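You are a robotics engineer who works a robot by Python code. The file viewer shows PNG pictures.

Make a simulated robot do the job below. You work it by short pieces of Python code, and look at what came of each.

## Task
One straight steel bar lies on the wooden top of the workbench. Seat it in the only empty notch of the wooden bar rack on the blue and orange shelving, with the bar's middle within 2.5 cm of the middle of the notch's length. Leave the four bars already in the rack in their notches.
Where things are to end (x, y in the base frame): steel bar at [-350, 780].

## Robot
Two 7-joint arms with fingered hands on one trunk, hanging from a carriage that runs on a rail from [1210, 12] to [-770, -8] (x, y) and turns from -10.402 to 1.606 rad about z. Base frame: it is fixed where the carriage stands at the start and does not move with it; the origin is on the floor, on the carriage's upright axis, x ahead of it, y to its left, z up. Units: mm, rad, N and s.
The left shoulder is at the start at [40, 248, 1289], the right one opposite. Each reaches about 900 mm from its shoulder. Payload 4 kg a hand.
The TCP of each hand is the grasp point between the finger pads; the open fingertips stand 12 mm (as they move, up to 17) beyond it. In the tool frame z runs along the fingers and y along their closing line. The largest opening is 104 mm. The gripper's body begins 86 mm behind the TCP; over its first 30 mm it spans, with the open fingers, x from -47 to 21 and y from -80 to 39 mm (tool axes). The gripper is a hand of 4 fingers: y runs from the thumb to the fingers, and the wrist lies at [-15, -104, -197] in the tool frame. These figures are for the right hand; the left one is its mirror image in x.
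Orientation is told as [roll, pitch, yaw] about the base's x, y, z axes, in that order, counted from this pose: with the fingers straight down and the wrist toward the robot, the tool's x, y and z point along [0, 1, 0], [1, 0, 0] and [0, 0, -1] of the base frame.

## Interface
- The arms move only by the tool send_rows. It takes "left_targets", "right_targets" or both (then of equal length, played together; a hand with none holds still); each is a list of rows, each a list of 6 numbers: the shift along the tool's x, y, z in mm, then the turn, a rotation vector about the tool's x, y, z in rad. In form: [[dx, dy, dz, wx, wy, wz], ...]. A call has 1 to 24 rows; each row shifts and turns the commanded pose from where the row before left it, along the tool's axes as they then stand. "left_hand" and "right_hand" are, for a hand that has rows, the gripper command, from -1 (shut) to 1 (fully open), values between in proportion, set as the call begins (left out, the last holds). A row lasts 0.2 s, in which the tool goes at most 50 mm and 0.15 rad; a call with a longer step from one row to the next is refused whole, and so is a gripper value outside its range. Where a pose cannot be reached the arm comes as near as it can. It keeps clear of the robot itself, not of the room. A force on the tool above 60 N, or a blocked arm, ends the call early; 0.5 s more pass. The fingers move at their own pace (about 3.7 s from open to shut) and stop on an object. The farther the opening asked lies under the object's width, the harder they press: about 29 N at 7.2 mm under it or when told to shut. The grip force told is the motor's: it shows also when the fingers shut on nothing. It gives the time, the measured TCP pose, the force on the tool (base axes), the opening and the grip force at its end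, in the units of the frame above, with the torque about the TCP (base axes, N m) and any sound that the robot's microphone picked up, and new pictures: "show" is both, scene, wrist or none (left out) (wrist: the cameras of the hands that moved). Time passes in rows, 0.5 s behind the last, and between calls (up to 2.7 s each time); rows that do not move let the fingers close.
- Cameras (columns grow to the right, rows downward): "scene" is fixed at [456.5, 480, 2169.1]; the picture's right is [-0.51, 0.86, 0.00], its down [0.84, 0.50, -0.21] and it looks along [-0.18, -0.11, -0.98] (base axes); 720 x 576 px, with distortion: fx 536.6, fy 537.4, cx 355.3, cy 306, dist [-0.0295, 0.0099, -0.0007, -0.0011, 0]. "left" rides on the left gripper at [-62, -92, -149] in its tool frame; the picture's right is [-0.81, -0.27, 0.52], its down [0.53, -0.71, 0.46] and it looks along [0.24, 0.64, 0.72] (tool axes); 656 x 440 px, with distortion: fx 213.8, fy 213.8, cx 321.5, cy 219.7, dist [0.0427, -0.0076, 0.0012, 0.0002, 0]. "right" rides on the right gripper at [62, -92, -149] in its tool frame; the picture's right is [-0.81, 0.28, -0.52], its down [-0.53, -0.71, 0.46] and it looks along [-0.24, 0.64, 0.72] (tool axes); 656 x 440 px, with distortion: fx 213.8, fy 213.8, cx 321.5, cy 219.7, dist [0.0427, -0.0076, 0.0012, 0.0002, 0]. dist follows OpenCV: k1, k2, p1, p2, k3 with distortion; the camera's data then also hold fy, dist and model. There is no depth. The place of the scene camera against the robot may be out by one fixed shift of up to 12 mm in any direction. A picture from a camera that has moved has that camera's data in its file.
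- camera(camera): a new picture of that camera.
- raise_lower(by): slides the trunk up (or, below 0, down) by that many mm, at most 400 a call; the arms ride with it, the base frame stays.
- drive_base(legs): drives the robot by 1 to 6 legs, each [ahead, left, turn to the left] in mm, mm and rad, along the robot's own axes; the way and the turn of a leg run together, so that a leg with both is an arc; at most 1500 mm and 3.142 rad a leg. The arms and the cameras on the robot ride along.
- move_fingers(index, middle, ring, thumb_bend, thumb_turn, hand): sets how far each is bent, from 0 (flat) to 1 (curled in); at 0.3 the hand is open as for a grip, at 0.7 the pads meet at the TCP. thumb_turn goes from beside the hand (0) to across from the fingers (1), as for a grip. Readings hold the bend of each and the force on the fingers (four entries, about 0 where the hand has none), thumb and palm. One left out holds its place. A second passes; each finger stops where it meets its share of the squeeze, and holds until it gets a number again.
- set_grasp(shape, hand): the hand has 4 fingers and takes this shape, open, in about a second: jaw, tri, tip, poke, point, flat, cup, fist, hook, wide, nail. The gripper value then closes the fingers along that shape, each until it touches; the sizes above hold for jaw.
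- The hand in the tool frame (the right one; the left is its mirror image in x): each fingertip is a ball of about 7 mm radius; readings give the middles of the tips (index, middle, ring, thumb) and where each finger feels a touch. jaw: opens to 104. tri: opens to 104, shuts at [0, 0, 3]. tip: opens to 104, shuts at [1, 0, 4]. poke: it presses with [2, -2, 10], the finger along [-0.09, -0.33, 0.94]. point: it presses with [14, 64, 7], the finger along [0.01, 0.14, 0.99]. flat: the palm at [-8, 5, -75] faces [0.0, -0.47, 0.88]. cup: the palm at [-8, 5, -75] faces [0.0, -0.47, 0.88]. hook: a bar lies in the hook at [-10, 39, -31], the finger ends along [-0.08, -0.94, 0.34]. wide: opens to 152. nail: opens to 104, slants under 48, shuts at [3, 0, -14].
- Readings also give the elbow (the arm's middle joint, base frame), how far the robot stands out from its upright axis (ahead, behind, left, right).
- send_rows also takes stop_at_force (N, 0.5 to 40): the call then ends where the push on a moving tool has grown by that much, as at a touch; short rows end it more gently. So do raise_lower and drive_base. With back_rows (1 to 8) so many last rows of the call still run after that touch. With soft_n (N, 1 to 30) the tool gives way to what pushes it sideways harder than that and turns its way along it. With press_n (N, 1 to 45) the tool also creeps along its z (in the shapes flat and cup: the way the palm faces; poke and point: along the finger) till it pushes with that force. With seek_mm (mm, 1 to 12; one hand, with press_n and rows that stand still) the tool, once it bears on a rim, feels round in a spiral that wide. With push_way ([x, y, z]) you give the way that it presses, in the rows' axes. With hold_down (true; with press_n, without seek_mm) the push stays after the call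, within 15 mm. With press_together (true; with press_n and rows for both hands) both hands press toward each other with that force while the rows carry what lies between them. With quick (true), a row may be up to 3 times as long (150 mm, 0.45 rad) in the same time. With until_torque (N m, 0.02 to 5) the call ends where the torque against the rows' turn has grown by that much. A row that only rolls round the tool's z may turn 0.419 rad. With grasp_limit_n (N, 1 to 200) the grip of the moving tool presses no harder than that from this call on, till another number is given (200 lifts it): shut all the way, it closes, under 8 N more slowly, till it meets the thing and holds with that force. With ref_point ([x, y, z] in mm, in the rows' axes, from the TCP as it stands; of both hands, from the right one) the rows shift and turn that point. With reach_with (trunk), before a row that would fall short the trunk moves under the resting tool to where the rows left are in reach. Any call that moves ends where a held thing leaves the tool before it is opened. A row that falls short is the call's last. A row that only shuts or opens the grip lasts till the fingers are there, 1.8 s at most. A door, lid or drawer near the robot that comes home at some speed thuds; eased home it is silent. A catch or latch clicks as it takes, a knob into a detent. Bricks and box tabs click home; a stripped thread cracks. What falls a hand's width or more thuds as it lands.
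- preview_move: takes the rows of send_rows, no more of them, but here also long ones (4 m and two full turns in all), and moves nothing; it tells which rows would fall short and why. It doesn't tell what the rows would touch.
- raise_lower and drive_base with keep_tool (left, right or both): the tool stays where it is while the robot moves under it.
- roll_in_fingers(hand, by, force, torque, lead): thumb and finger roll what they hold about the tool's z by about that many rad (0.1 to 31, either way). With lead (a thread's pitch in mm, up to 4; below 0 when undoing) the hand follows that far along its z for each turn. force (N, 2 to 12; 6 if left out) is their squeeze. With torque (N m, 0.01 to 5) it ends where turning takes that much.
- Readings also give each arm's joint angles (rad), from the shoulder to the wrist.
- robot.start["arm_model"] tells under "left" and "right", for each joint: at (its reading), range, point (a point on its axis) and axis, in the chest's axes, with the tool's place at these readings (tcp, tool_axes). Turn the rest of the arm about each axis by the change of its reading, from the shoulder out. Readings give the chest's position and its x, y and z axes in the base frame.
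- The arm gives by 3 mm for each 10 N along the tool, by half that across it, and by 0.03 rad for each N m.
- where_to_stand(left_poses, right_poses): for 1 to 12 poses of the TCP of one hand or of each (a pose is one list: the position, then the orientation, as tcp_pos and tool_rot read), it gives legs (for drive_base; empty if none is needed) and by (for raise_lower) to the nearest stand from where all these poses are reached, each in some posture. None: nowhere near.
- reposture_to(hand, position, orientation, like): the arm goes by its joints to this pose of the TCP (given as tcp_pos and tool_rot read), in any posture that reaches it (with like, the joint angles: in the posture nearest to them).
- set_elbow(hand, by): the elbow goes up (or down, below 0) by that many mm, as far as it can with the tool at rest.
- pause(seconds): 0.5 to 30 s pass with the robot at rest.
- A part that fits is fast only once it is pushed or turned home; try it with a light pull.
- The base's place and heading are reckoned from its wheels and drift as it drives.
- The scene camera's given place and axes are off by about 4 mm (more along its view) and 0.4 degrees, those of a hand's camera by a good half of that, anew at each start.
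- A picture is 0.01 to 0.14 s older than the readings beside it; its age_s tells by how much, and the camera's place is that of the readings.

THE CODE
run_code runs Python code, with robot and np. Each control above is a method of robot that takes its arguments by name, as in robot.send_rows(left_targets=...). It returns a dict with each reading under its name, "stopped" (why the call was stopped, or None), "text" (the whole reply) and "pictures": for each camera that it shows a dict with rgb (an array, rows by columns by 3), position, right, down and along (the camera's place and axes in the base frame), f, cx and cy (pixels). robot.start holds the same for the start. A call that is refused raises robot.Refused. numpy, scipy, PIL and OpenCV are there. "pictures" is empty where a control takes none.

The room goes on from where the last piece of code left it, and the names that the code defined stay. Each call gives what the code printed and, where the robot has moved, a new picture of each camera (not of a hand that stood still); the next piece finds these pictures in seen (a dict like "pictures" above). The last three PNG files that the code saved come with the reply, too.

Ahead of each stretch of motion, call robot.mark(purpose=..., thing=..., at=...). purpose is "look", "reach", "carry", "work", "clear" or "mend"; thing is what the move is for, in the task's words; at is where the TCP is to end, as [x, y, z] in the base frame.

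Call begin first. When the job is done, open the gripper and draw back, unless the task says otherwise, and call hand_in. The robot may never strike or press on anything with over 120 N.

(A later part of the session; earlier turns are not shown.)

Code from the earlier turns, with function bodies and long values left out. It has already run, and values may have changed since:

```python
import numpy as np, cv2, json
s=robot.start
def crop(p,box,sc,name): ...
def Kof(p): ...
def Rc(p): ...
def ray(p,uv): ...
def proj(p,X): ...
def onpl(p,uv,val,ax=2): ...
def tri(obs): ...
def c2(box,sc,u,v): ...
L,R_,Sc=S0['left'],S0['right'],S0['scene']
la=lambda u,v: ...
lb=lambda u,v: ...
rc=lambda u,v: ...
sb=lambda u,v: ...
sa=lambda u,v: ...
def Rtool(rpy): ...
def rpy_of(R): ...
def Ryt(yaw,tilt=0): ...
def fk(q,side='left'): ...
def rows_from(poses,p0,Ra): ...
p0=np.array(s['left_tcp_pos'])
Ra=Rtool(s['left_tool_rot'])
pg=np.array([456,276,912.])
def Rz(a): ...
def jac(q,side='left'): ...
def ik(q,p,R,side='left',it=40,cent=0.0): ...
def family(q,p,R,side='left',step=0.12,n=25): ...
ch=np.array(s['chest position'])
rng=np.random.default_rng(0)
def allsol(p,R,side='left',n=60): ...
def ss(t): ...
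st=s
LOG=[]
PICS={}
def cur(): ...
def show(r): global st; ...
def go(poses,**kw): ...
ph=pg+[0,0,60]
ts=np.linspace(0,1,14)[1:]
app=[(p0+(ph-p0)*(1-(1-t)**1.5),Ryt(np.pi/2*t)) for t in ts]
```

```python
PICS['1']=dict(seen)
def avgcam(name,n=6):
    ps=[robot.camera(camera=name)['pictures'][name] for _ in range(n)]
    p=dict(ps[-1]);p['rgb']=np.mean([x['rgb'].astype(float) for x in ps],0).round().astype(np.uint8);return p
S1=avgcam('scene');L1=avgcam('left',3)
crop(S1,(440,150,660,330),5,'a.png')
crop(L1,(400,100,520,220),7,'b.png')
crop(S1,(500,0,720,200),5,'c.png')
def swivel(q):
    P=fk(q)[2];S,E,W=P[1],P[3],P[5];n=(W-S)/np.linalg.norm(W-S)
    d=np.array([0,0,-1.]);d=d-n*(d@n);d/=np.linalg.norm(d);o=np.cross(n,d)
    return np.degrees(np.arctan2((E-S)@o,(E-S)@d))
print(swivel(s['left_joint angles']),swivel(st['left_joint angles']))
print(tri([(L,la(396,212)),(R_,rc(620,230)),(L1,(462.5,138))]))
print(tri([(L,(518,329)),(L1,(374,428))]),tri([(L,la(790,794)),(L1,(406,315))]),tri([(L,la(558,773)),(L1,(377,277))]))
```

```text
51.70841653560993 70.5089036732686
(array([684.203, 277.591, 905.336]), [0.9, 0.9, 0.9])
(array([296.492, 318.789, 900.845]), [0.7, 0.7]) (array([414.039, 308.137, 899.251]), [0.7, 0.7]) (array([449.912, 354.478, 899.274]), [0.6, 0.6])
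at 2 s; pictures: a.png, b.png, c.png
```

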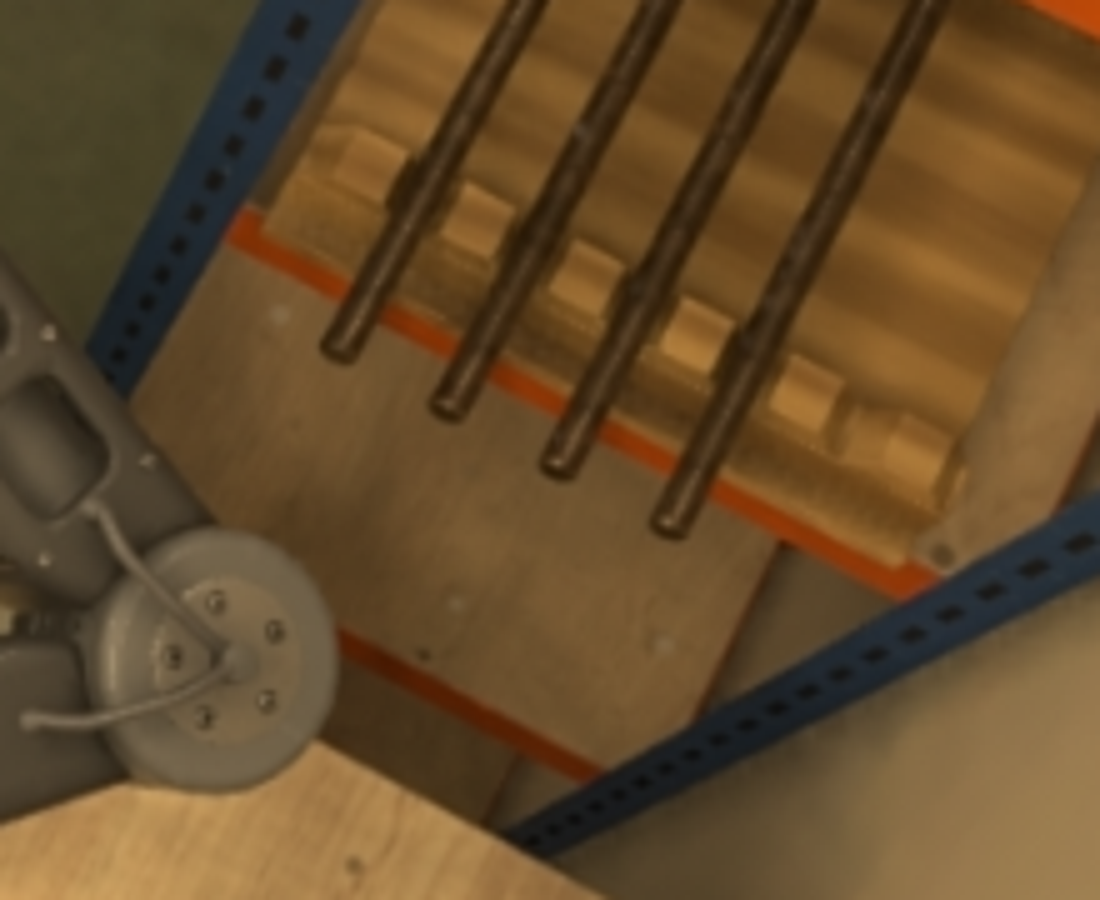

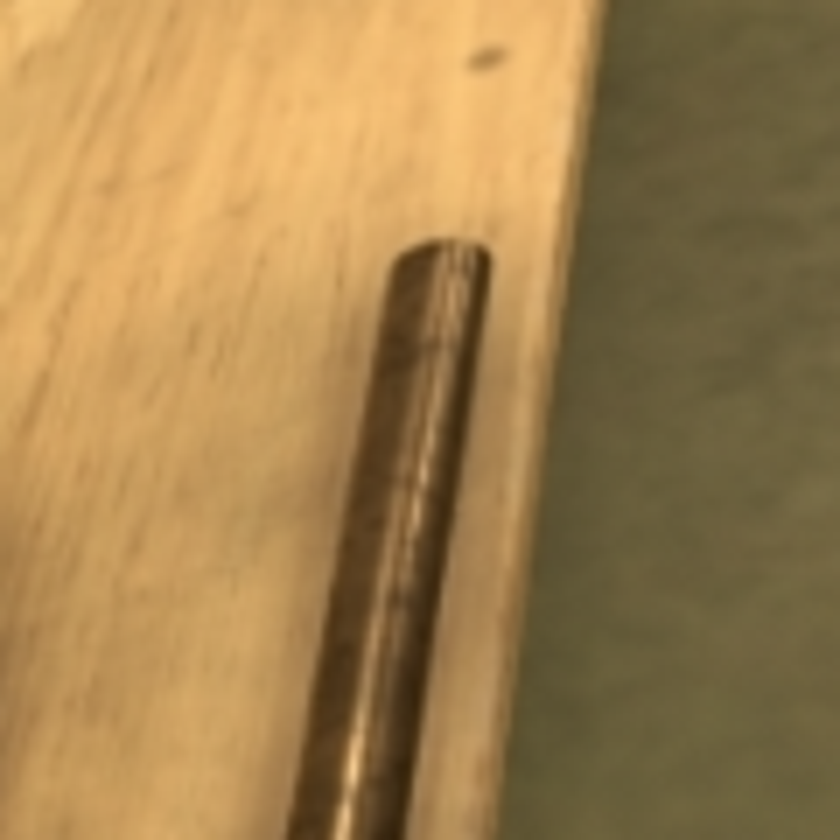

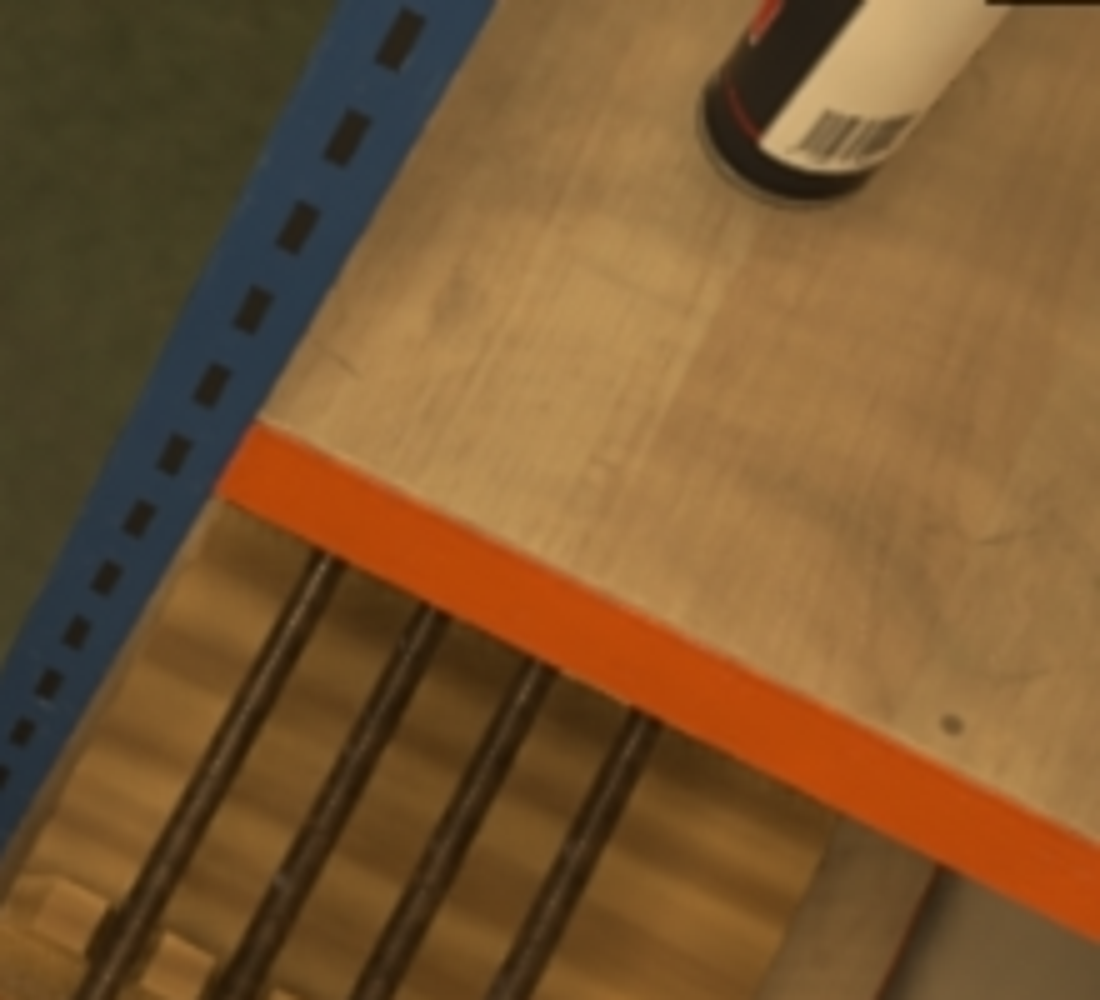

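```python
r=robot.raise_lower(by=150,keep_tool='left');show(r);print(swivel(st['left_joint angles']))
print(robot.preview_move(left_targets=rows_from(app[6:]+[(pg,Ryt(np.pi/2))],*cur()))['text'])
```

```text
stopped None
time_s 4.7
left_tcp_pos [425.4, 341.5, 1048.4]
left_tool_rot [0.002, 0.0, 0.722]
left_ft_force [-0.4, 0.5, 0.6]
left_ft_torque [0.02, -0.01, -0.01]
left_grip_width 51.2
left_grip_force 0.1
left_finger forces [0.1, 0.0, 0.0, 0.1, 0.0, 0.0]
left_fingertips [[-6.2, 32.8, 3.0], [11.6, 33.8, 4.3], [27.3, 34.1, -0.1], [-1.2, -34.0, 3.2]]
left_joint angles [0.131, 1.103, -0.614, 2.222, 0.279, -1.529, 1.599]
left_elbow [86.5, 526.6, 1282.8]
robot x, y, heading [3.2, 0.6, 0.006]
stands out [719.0, 94.0, 611.0, 336.0]
chest position [0.0, 0.7, 1438.3]
72.00234198758272
every row is in reach
left fingertips at the last pose, as now bent (base frame): [[461.0, 310.0, 908.0], [444.0, 310.0, 908.0], [428.0, 311.0, 912.0], [455.0, 243.0, 909.0]]
at 5 s; pictures: scene, right
```

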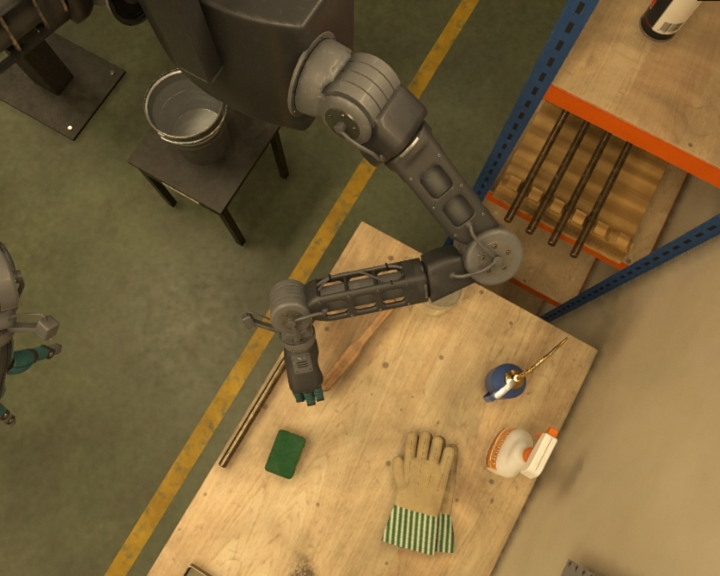

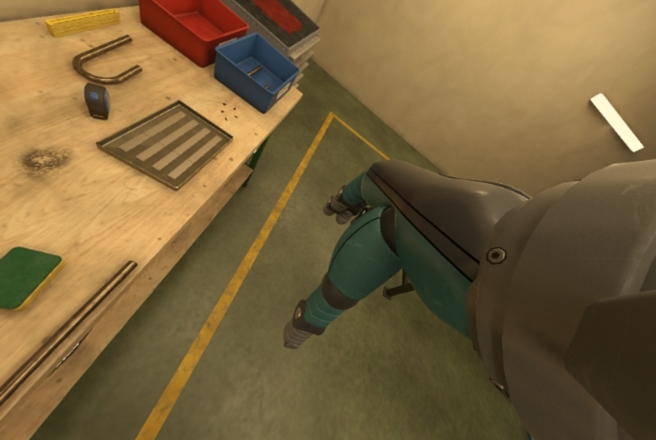

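```python
PICS['2']=dict(seen)
p,R=cur();ph=np.array([454.5,276,950.])
y0=st['left_tool_rot'][2]
r=go([(p+(ph-p)*np.array([1-(1-t)**1.6,1-(1-t)**1.6,t]),Ryt(y0+(np.pi/2+0.004-y0)*t)) for t in np.linspace(0,1,8)[1:]])
print(swivel(st['left_joint angles']))
```

```text
stopped None
time_s 6.5
left_tcp_pos [453.5, 275.6, 950.1]
left_tool_rot [0.004, 0.003, 1.583]
left_ft_force [0.2, -0.1, -0.6]
left_ft_torque [0.03, -0.04, -0.04]
left_grip_width 51.2
left_grip_force 0.1
left_finger forces [0.1, 0.0, 0.1, 0.1, 0.1, 0.1]
left_fingertips [[-6.2, 32.8, 3.0], [11.6, 33.8, 4.3], [27.3, 34.1, -0.1], [-1.2, -34.0, 3.2]]
left_joint angles [0.302, 0.457, -0.691, 1.662, 0.002, -1.986, 2.11]
left_elbow [153.5, 374.0, 1160.7]
robot x, y, heading [3.2, 0.6, 0.006]
stands out [720.0, 94.0, 455.0, 336.0]
chest position [0.7, 0.6, 1438.8]
39.213055123830145
at 6 s; pictures: scene, left
```

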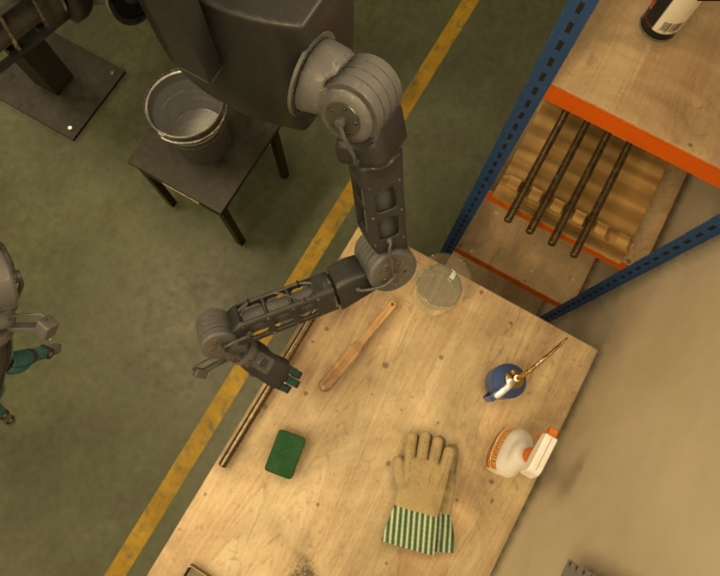

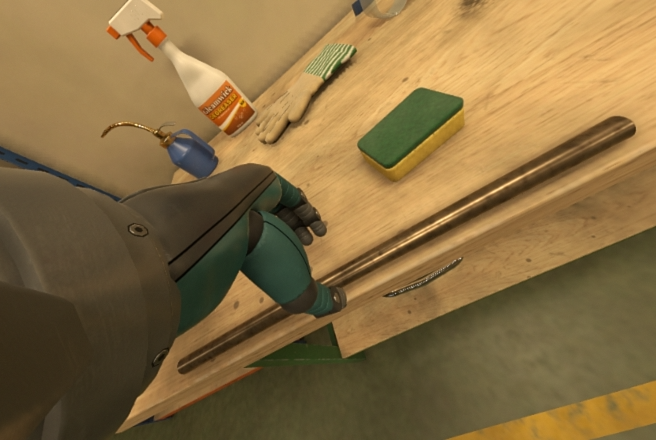

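```python
PICS['3']=dict(seen);L3=avgcam('left',3);S3=avgcam('scene',5)
crop(L3,(560,90,656,180),9,'a.png');crop(L3,(160,320,250,400),9,'b.png');crop(S3,(390,200,520,330),7,'c.png')
for z in (904,907,910):
    print(z,onpl(L3,(626,125),z),onpl(L3,(181,366),z),onpl(L1,c2((400,100),7,442,262),z),onpl(L,lb(595,438),z))
```

```text
904 [684.977 278.418 904.   ] [202.513 280.687 904.   ] [687.02  278.585 904.   ] [219.822 274.263 904.   ]
907 [682.387 276.998 907.   ] [207.353 279.232 907.   ] [684.069 278.144 907.   ] [220.287 275.049 907.   ]
910 [679.797 275.577 910.   ] [212.194 277.776 910.   ] [681.118 277.702 910.   ] [220.752 275.834 910.   ]
at 6 s; pictures: a.png, b.png, c.png
```

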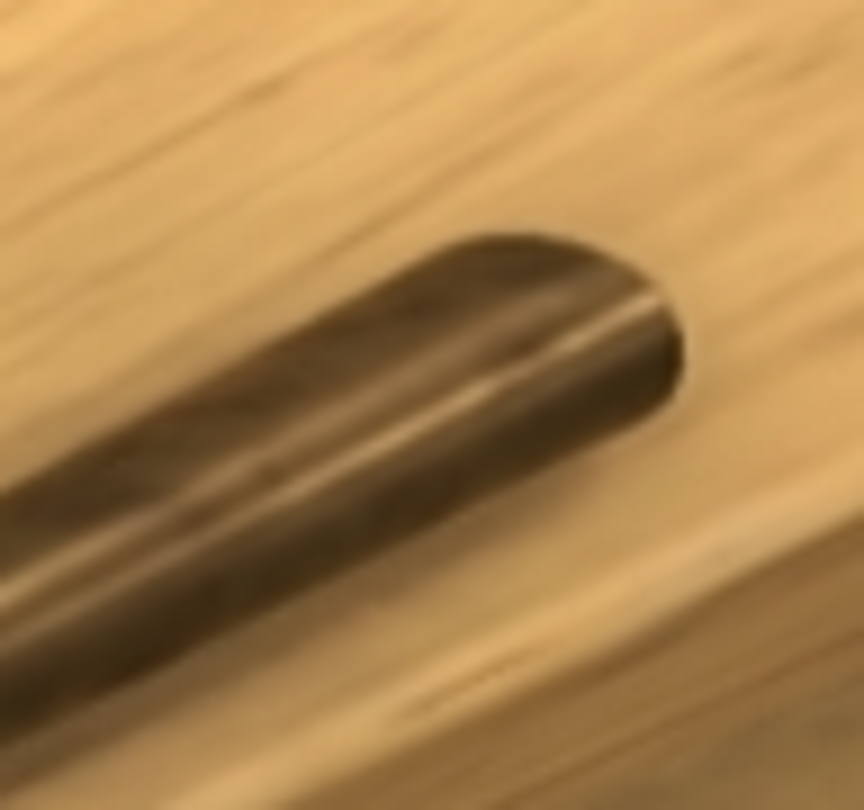

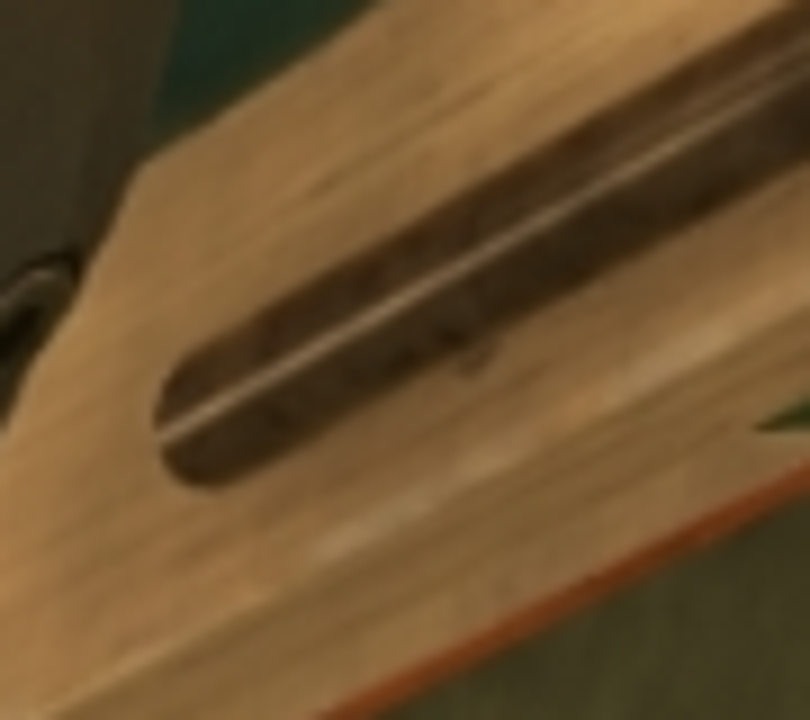

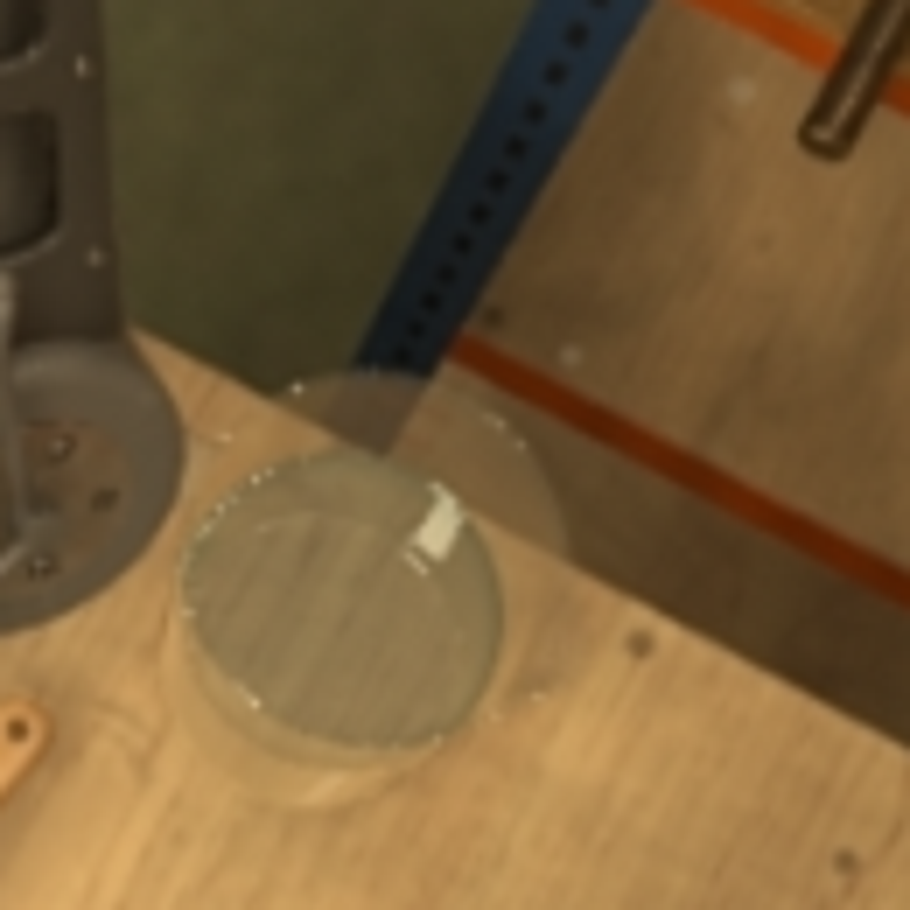

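```python
fa=lambda u,v:c2((560,90),9,u,v); fb=lambda u,v:c2((160,320),9,u,v)
Xf=tri([(L,la(398,214)),(R_,rc(618,232)),(L1,c2((400,100),7,442,264)),(L3,fa(550,330))]);print(Xf)
Xn=tri([(L,lb(580,430)),(L3,fb(222,415))]);print(Xn)
print((Xf[0]+Xn[0])/2,np.linalg.norm(Xf[0]-Xn[0]))
def tang(p,uv,X):
    o,d=ray(p,uv);n=np.cross(d,[1,0,0]);n/=np.linalg.norm(n);return (X-o)@n
print(tang(L3,fa(200,380),Xf[0]),tang(L3,fa(400,540),Xf[0]),tang(L3,fb(500,178),Xn[0]),tang(L3,fb(650,252),Xn[0]))
for z in (905,907,909):print(onpl(L3,fa(550,330),z),onpl(L3,fb(222,415),z))
g=lambda u,v:c2((390,200),7,u,v)
print(onpl(S3,g(325,660),898),[onpl(S3,g(390,540),z) for z in (1000,1050,1100)])
```

```text
(array([682.578, 277.714, 906.327]), [0.2, 1.5, 1.2, 1.6])
(array([221.8  , 276.11 , 911.612]), [1.0, 1.0])
[452.189 276.912 908.969] 460.8114645021968
10.088952397688917 -7.960663427755483 7.827646860669029 -9.097660389512512
[682.088 279.073 905.   ] [210.449 278.543 905.   ]
[680.382 278.115 907.   ] [213.611 277.59  907.   ]
[678.677 277.156 909.   ] [216.772 276.637 909.   ]
[ 92.869 493.057 898.   ] [array([  76.479,  490.92 , 1000.   ]), array([  92.731,  490.453, 1050.   ]), array([ 108.984,  489.986, 1100.   ])]
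at 6 s; pictures: none, as the robot has not moved
```

```python
p,R=cur();Rg=Ryt(np.pi/2+0.003)
zs=[938,927,919,915,913,911.5,910,908.5,907,905.5]
rows=rows_from([([453.5,277,z],Rg) for z in zs],p,R)+[[0,0,-1.5,0,0,0]]
r=robot.send_rows(left_targets=rows,left_hand=-0.2,stop_at_force=3,back_rows=1);show(r);print(r['text'][:400])
```

```text
stopped None
time_s 9.9
left_tcp_pos [454.8, 279.5, 912.1]
left_tool_rot [-0.003, -0.003, 1.569]
left_ft_force [0.0, -0.4, -0.4]
left_ft_torque [0.0, -0.03, 0.01]
left_grip_width 41.5
left_grip_force 0.0
left_finger forces [0.0, 0.1, 0.1, 0.0, 0.0, 0.0]
left_fingertips [[-6.0, 28.7, 3.7], [11.7, 26.7, 4.4], [26.5, 27.0, 0.3], [-0.4, -28.9, 3.6]]
left_joint angles [0.283, 0.438, -0.707, 1.569, -0.03, -1.885, 2.128]
left_elbow [146.6, 366.4, 1155.3]
robot x, y, heading [3.2, 0.6, 0.006]
stands out [720.0, 94.0, 449.0, 336.0]
chest position [0.7, 0.5, 1438.8]
time_s: 9.9
left_tcp_pos: [454.8, 279.5, 912.1]
left_tool_rot: [-0.003, -0.003, 1.569]
left_ft_force: [0.0, -0.4, -0.4]
left_ft_torque: [0.0, -0.03, 0.01]
left_grip_width: 41.5
left_grip_force: 0.0
left_shape: jaw
left_bend: [0.53, 0.54, 0.54, 0.53, 1.0]
left_finger forces: [0.0, 0.1, 0.1, 0.0, 0.0, 0.0]
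left_fingertips: [[-6.0, 28.7, 3.7], [11.7, 26.7, 4.4], [26.5, 27.0, 0.3], [-0.4, -28.9, 3.6]]
at 10 s; pictures: scene, left
```

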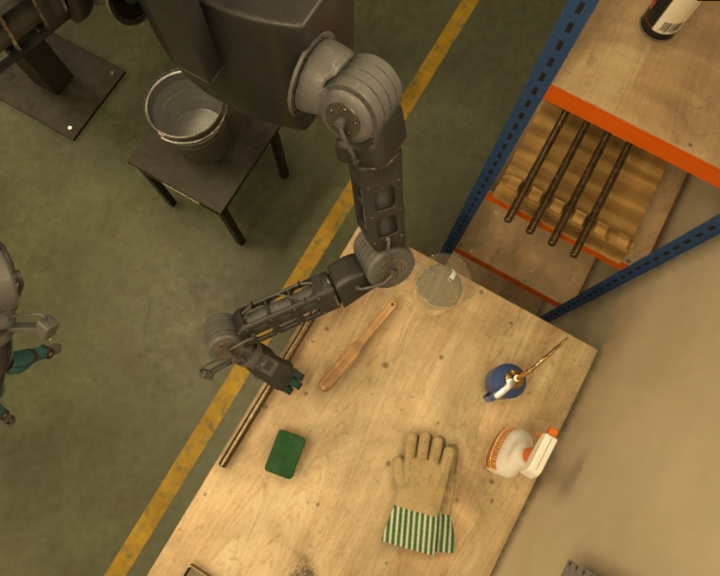

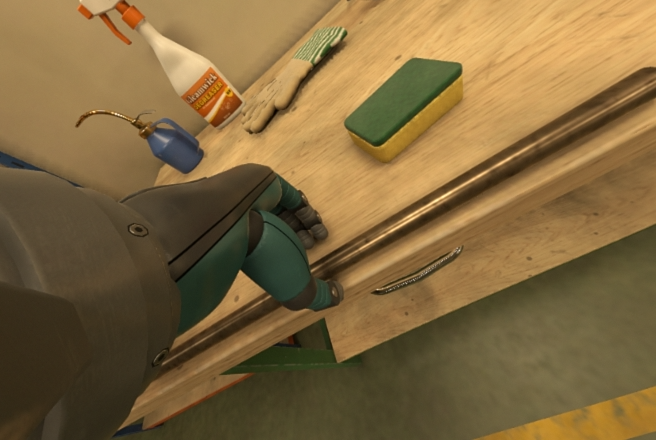

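```python
print(r['text'][-700:]);PICS['4']=dict(seen);L4=seen['left'];crop(L4,(240,170,400,330),6,'a.png')
for z in (905,908,911): print(onpl(L4,(500,160),z),onpl(L4,(200,345),z))
```

```text
0.01, 0.01]
right_grip_width: 103.7
right_grip_force: 0.2
right_shape: jaw
right_bend: [0.3, 0.3, 0.3, 0.3, 0.97]
right_finger forces: [0.0, 0.0, 0.0, 0.0, 0.0, 0.0]
right_fingertips: [[6.2, 58.3, 3.1], [-11.4, 59.5, 3.7], [-27.9, 58.7, 0.3], [-0.4, -59.0, 3.0]]
right_joint angles: [1.772, 0.15, -1.494, 1.241, -1.991, 1.436, -2.039]
right_elbow: [357.3, -265.8, 1506.8]
left joints allow a turn about the tool's z of: [2.269, -0.349]
a touch in row 9; it went on from row 11
trunk travel left (down, up): [-561.0, 202.0]
robot x, y, heading: [3.2, 0.6, 0.006]
stands out: [720.0, 94.0, 449.0, 336.0]
chest position: [0.7, 0.5, 1438.8]
chest axes: [[1.0, 0.0, 0.0], [0.0, 1.0, 0.0], [0.0, 0.0, 1.0]]
[603.87 282.91 905.  ] [293.711 275.662 905.   ]
[602.193 281.083 908.   ] [297.954 273.974 908.   ]
[600.517 279.257 911.   ] [302.196 272.286 911.   ]
at 10 s; pictures: a.png
```

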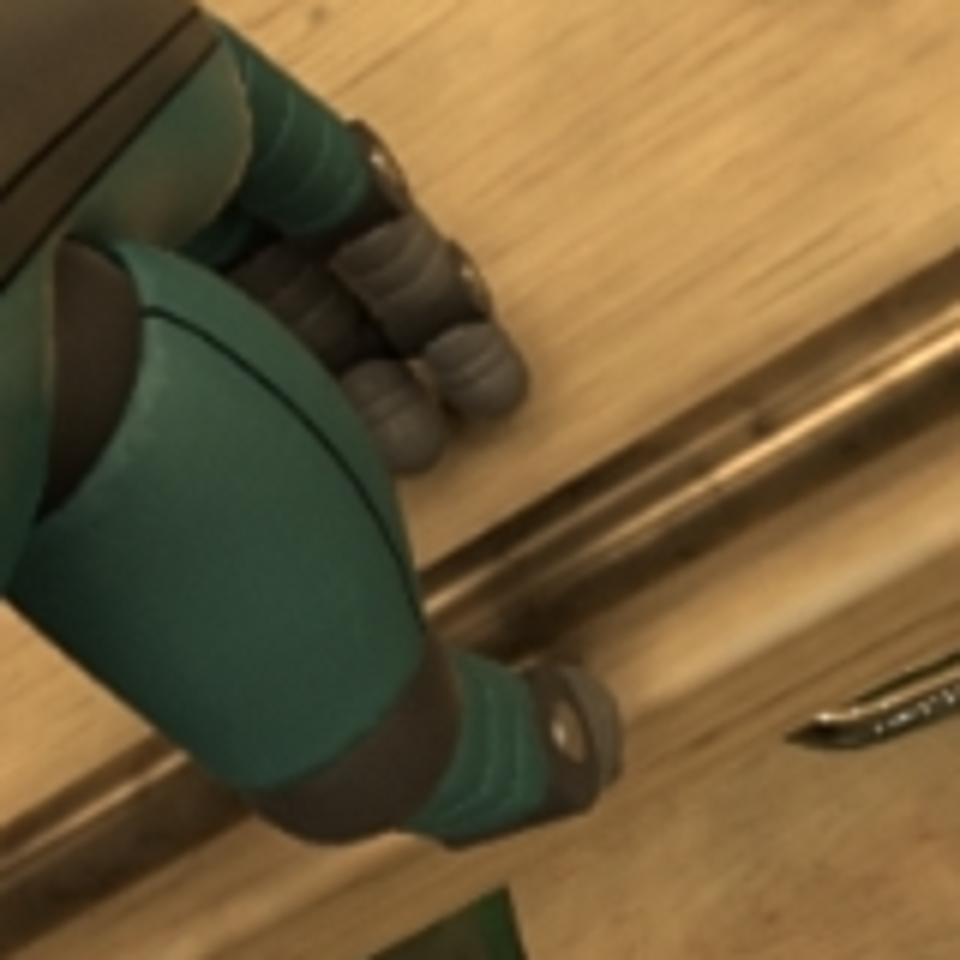

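```python
r=robot.send_rows(left_targets=[[0.8,-2,0.7,0,0,0]]+[[0]*6]*6,left_hand=-1);show(r);print([l for l in r['text'].split('\n') if 'touch' in l or 'sound' in l])
```

```text
stopped None
time_s 11.8
left_tcp_pos [454.7, 276.1, 910.5]
left_tool_rot [-0.005, -0.002, 1.566]
left_ft_force [0.5, -0.5, 1.8]
left_ft_torque [0.0, 0.01, -0.13]
left_grip_width 10.1
left_grip_force 28.8
left_finger forces [15.2, 8.8, 3.7, 0.0, 28.2, 0.0]
left_fingertips [[-3.9, 11.8, 3.6], [11.1, 13.0, 3.8], [26.7, 12.5, -0.2], [-0.9, -14.6, 3.1]]
left_joint angles [0.281, 0.433, -0.71, 1.569, -0.033, -1.885, 2.128]
left_elbow [147.5, 366.3, 1158.8]
robot x, y, heading [3.2, 0.6, 0.006]
stands out [720.0, 94.0, 448.0, 336.0]
chest position [0.9, 0.5, 1438.8]
['left_touch: [[-3.5, 7.7, 4.7], [11.3, 7.9, 4.3], [26.9, 7.3, 0.4], [-0.6, -11.3, 3.5]]']
at 12 s; pictures: scene, left
```

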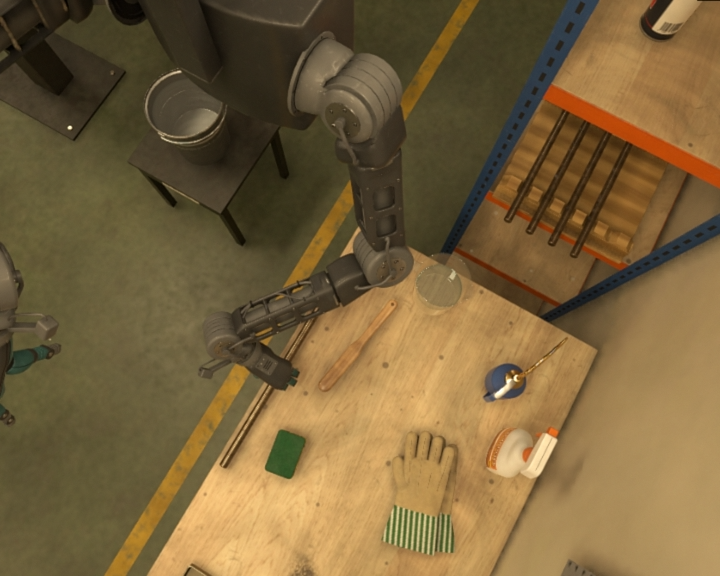

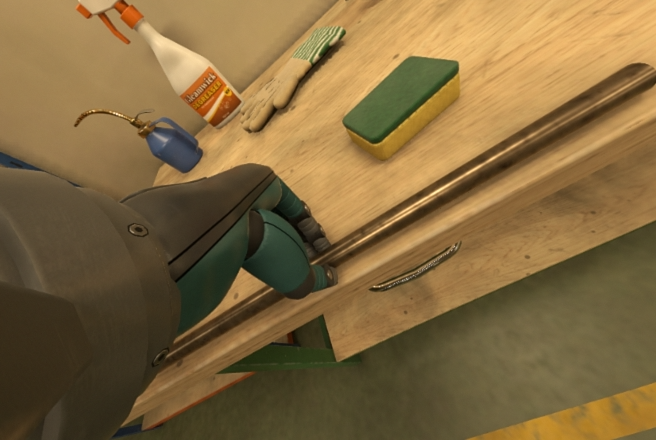

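```python
PICS['5']=dict(seen)
robot.mark(purpose='carry',thing='steel bar',at=[-350,780,1020])
r=robot.send_rows(left_targets=[[0,0,-d,0,0,0] for d in (3,5,7,8,7)]);show(r);print(r.get('left_touch'))
```

```text
stopped None
time_s 14.0
left_tcp_pos [453.6, 274.3, 941.8]
left_tool_rot [-0.003, -0.003, 1.571]
left_ft_force [-0.7, 0.5, -10.1]
left_ft_torque [0.02, -0.02, -0.02]
left_grip_width 7.9
left_grip_force 29.3
left_finger forces [16.9, 7.8, 2.3, 0.0, 27.1, 0.1]
left_fingertips [[-8.0, 11.0, 3.7], [12.3, 11.6, 3.8], [27.8, 10.2, 0.1], [-1.7, -16.2, 2.5]]
left_joint angles [0.288, 0.445, -0.688, 1.646, -0.028, -1.962, 2.101]
left_elbow [148.7, 369.9, 1157.8]
robot x, y, heading [3.2, 0.6, 0.006]
stands out [719.0, 94.0, 451.0, 336.0]
chest position [0.3, 0.3, 1438.8]
[[-8.9, 7.0, 3.9], [12.0, 7.6, 3.9], [26.9, 6.0, 2.6], [-1.7, -11.2, 2.9]]
at 14 s; pictures: scene, left
```

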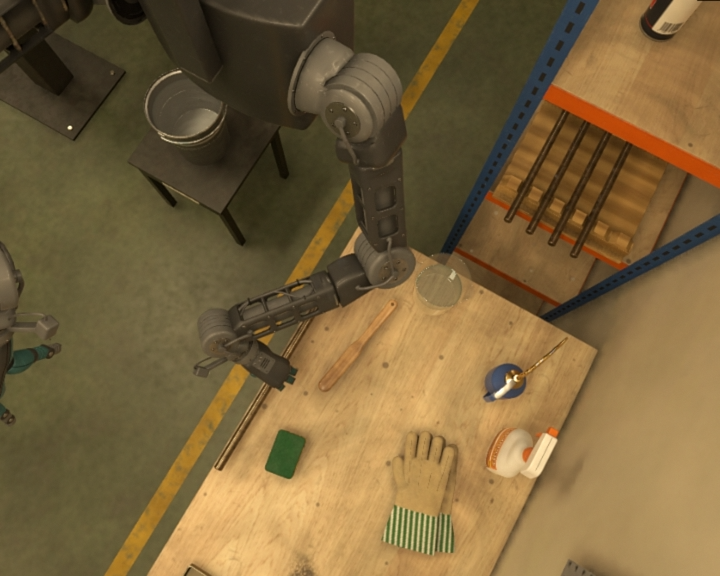

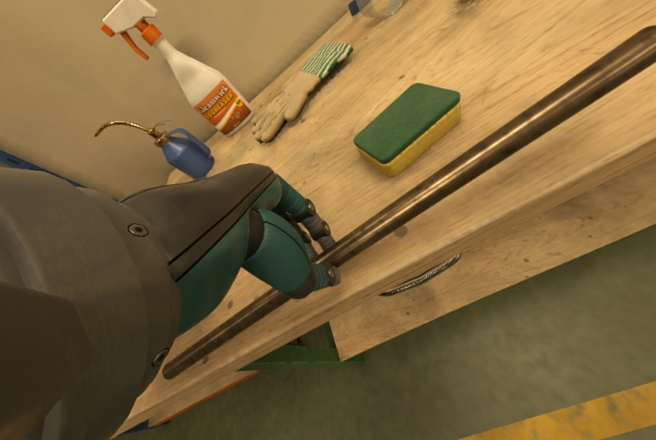

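```python
PICS['6']=dict(seen);L6=avgcam('left',3);S6=avgcam('scene',5);T6=cur()
# scene camera correction from bench points
pts=[];
for lk,sk,l1 in [(la(324,144),sb(60,1016),c2((400,100),7,487,58)),(la(558,773),sb(462,612),(377,277)),(la(790,794),sb(426,518),(406,315)),((518,329),sb(546,355),(374,428))]:
    X=(onpl(L,lk,899)+onpl(L1,l1,899))/2;pts.append((X,sk));print(X,onpl(Sc,sk,899)-X)
print(onpl(Sc,sb(129,902),908),onpl(Sc,sb(546,207),908))
cc=lambda u,v:c2((500,0),5,u,v); ca=lambda u,v:c2((440,150),5,u,v)
for x in (-130,-160,-190):
    print(x,'post',[onpl(S1,cc(*uv),x,0).round() for uv in [(335,0),(0,650),(497,0),(0,850)]])
    print('   upper beam',[onpl(S1,cc(*uv),x,0).round() for uv in [(258,422),(218,490)]],'lower',[onpl(S1,ca(*uv),x,0).round() for uv in [(250,208),(228,240),(940,575)]],'low2',onpl(S3,g(462,333),x,0).round())
    print('   slots',[round(onpl(S1,cc(*uv),x,0)[2]) for uv in [(400,40),(347,140),(298,228),(253,310),(212,385),(174,455),(138,520),(106,578),(76,634),(47,686)]])
    print('   rear post',[onpl(S1,ca(*uv),x,0).round() for uv in [(500,835),(1098,492),(552,858),(1098,580)]])
crop(S6,(200,280,360,490),5,'a.png')
```

```text
[752.623 277.829 899.   ] [ 13.738 -10.556   0.   ]
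[450.015 354.479 899.   ] [  7.612 -10.731   0.   ]
[414.102 308.12  899.   ] [  7.674 -11.578   0.   ]
[296.2   318.919 899.   ] [  6.057 -12.086   0.   ]
[692.593 267.998 908.   ] [225.904 260.953 908.   ]
-130 post [array([-130.,  445., 1593.]), array([-130.,  441., 1279.]), array([-130.,  480., 1614.]), array([-130.,  477., 1156.])]
   upper beam [array([-130.,  481., 1445.]), array([-130.,  481., 1410.])] lower [array([-130.,  481., 1055.]), array([-130.,  480., 1019.]), array([-130.,  818., 1061.])] low2 [-130.  477.  657.]
   slots [1591, 1556, 1521, 1486, 1451, 1415, 1379, 1344, 1309, 1272]
   rear post [array([-130.,  821.,  484.]), array([-130.,  822., 1180.]), array([-130.,  854.,  495.]), array([-130.,  858., 1121.])]
-160 post [array([-160.,  443., 1564.]), array([-160.,  439., 1233.]), array([-160.,  480., 1585.]), array([-160.,  477., 1104.])]
   upper beam [array([-160.,  481., 1408.]), array([-160.,  481., 1371.])] lower [array([-160.,  481.,  998.]), array([-160.,  480.,  960.]), array([-160.,  836., 1004.])] low2 [-160.  477.  580.]
   slots [1562, 1524, 1488, 1451, 1414, 1376, 1339, 1302, 1265, 1227]
   rear post [array([-160.,  838.,  398.]), array([-160.,  840., 1129.]), array([-160.,  873.,  409.]), array([-160.,  877., 1067.])]
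-190 post [array([-190.,  441., 1534.]), array([-190.,  437., 1188.]), array([-190.,  480., 1557.]), array([-190.,  477., 1052.])]
   upper beam [array([-190.,  481., 1371.]), array([-190.,  481., 1332.])] lower [array([-190.,  481.,  941.]), array([-190.,  480.,  901.]), array([-190.,  853.,  948.])] low2 [-190.  477.  503.]
   slots [1532, 1493, 1455, 1416, 1377, 1338, 1298, 1260, 1220, 1181]
   rear post [array([-190.,  855.,  312.]), array([-190.,  857., 1079.]), array([-190.,  892.,  323.]), array([-190.,  896., 1014.])]
at 14 s; pictures: a.png
```

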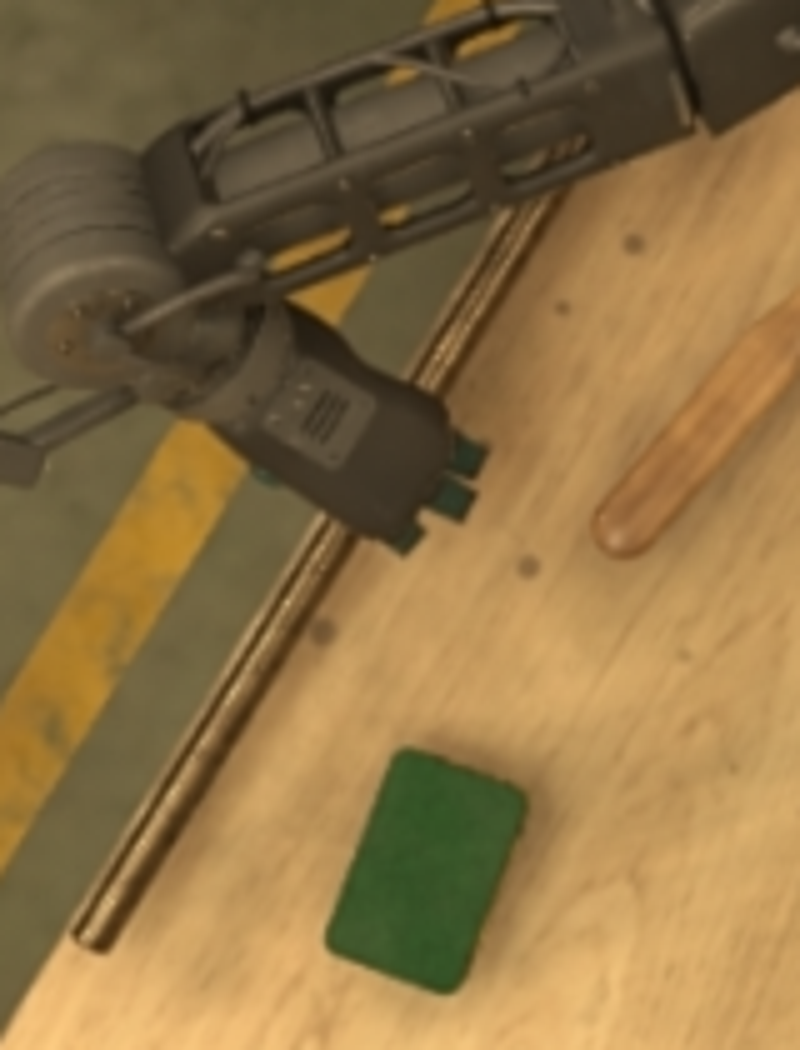

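```python
crop(L6,(0,130,140,220),8,'a.png');crop(L6,(150,340,230,400),10,'b.png');crop(L6,(576,10,656,110),9,'c.png')
```

```text
at 14 s; pictures: a.png, b.png, c.png
```

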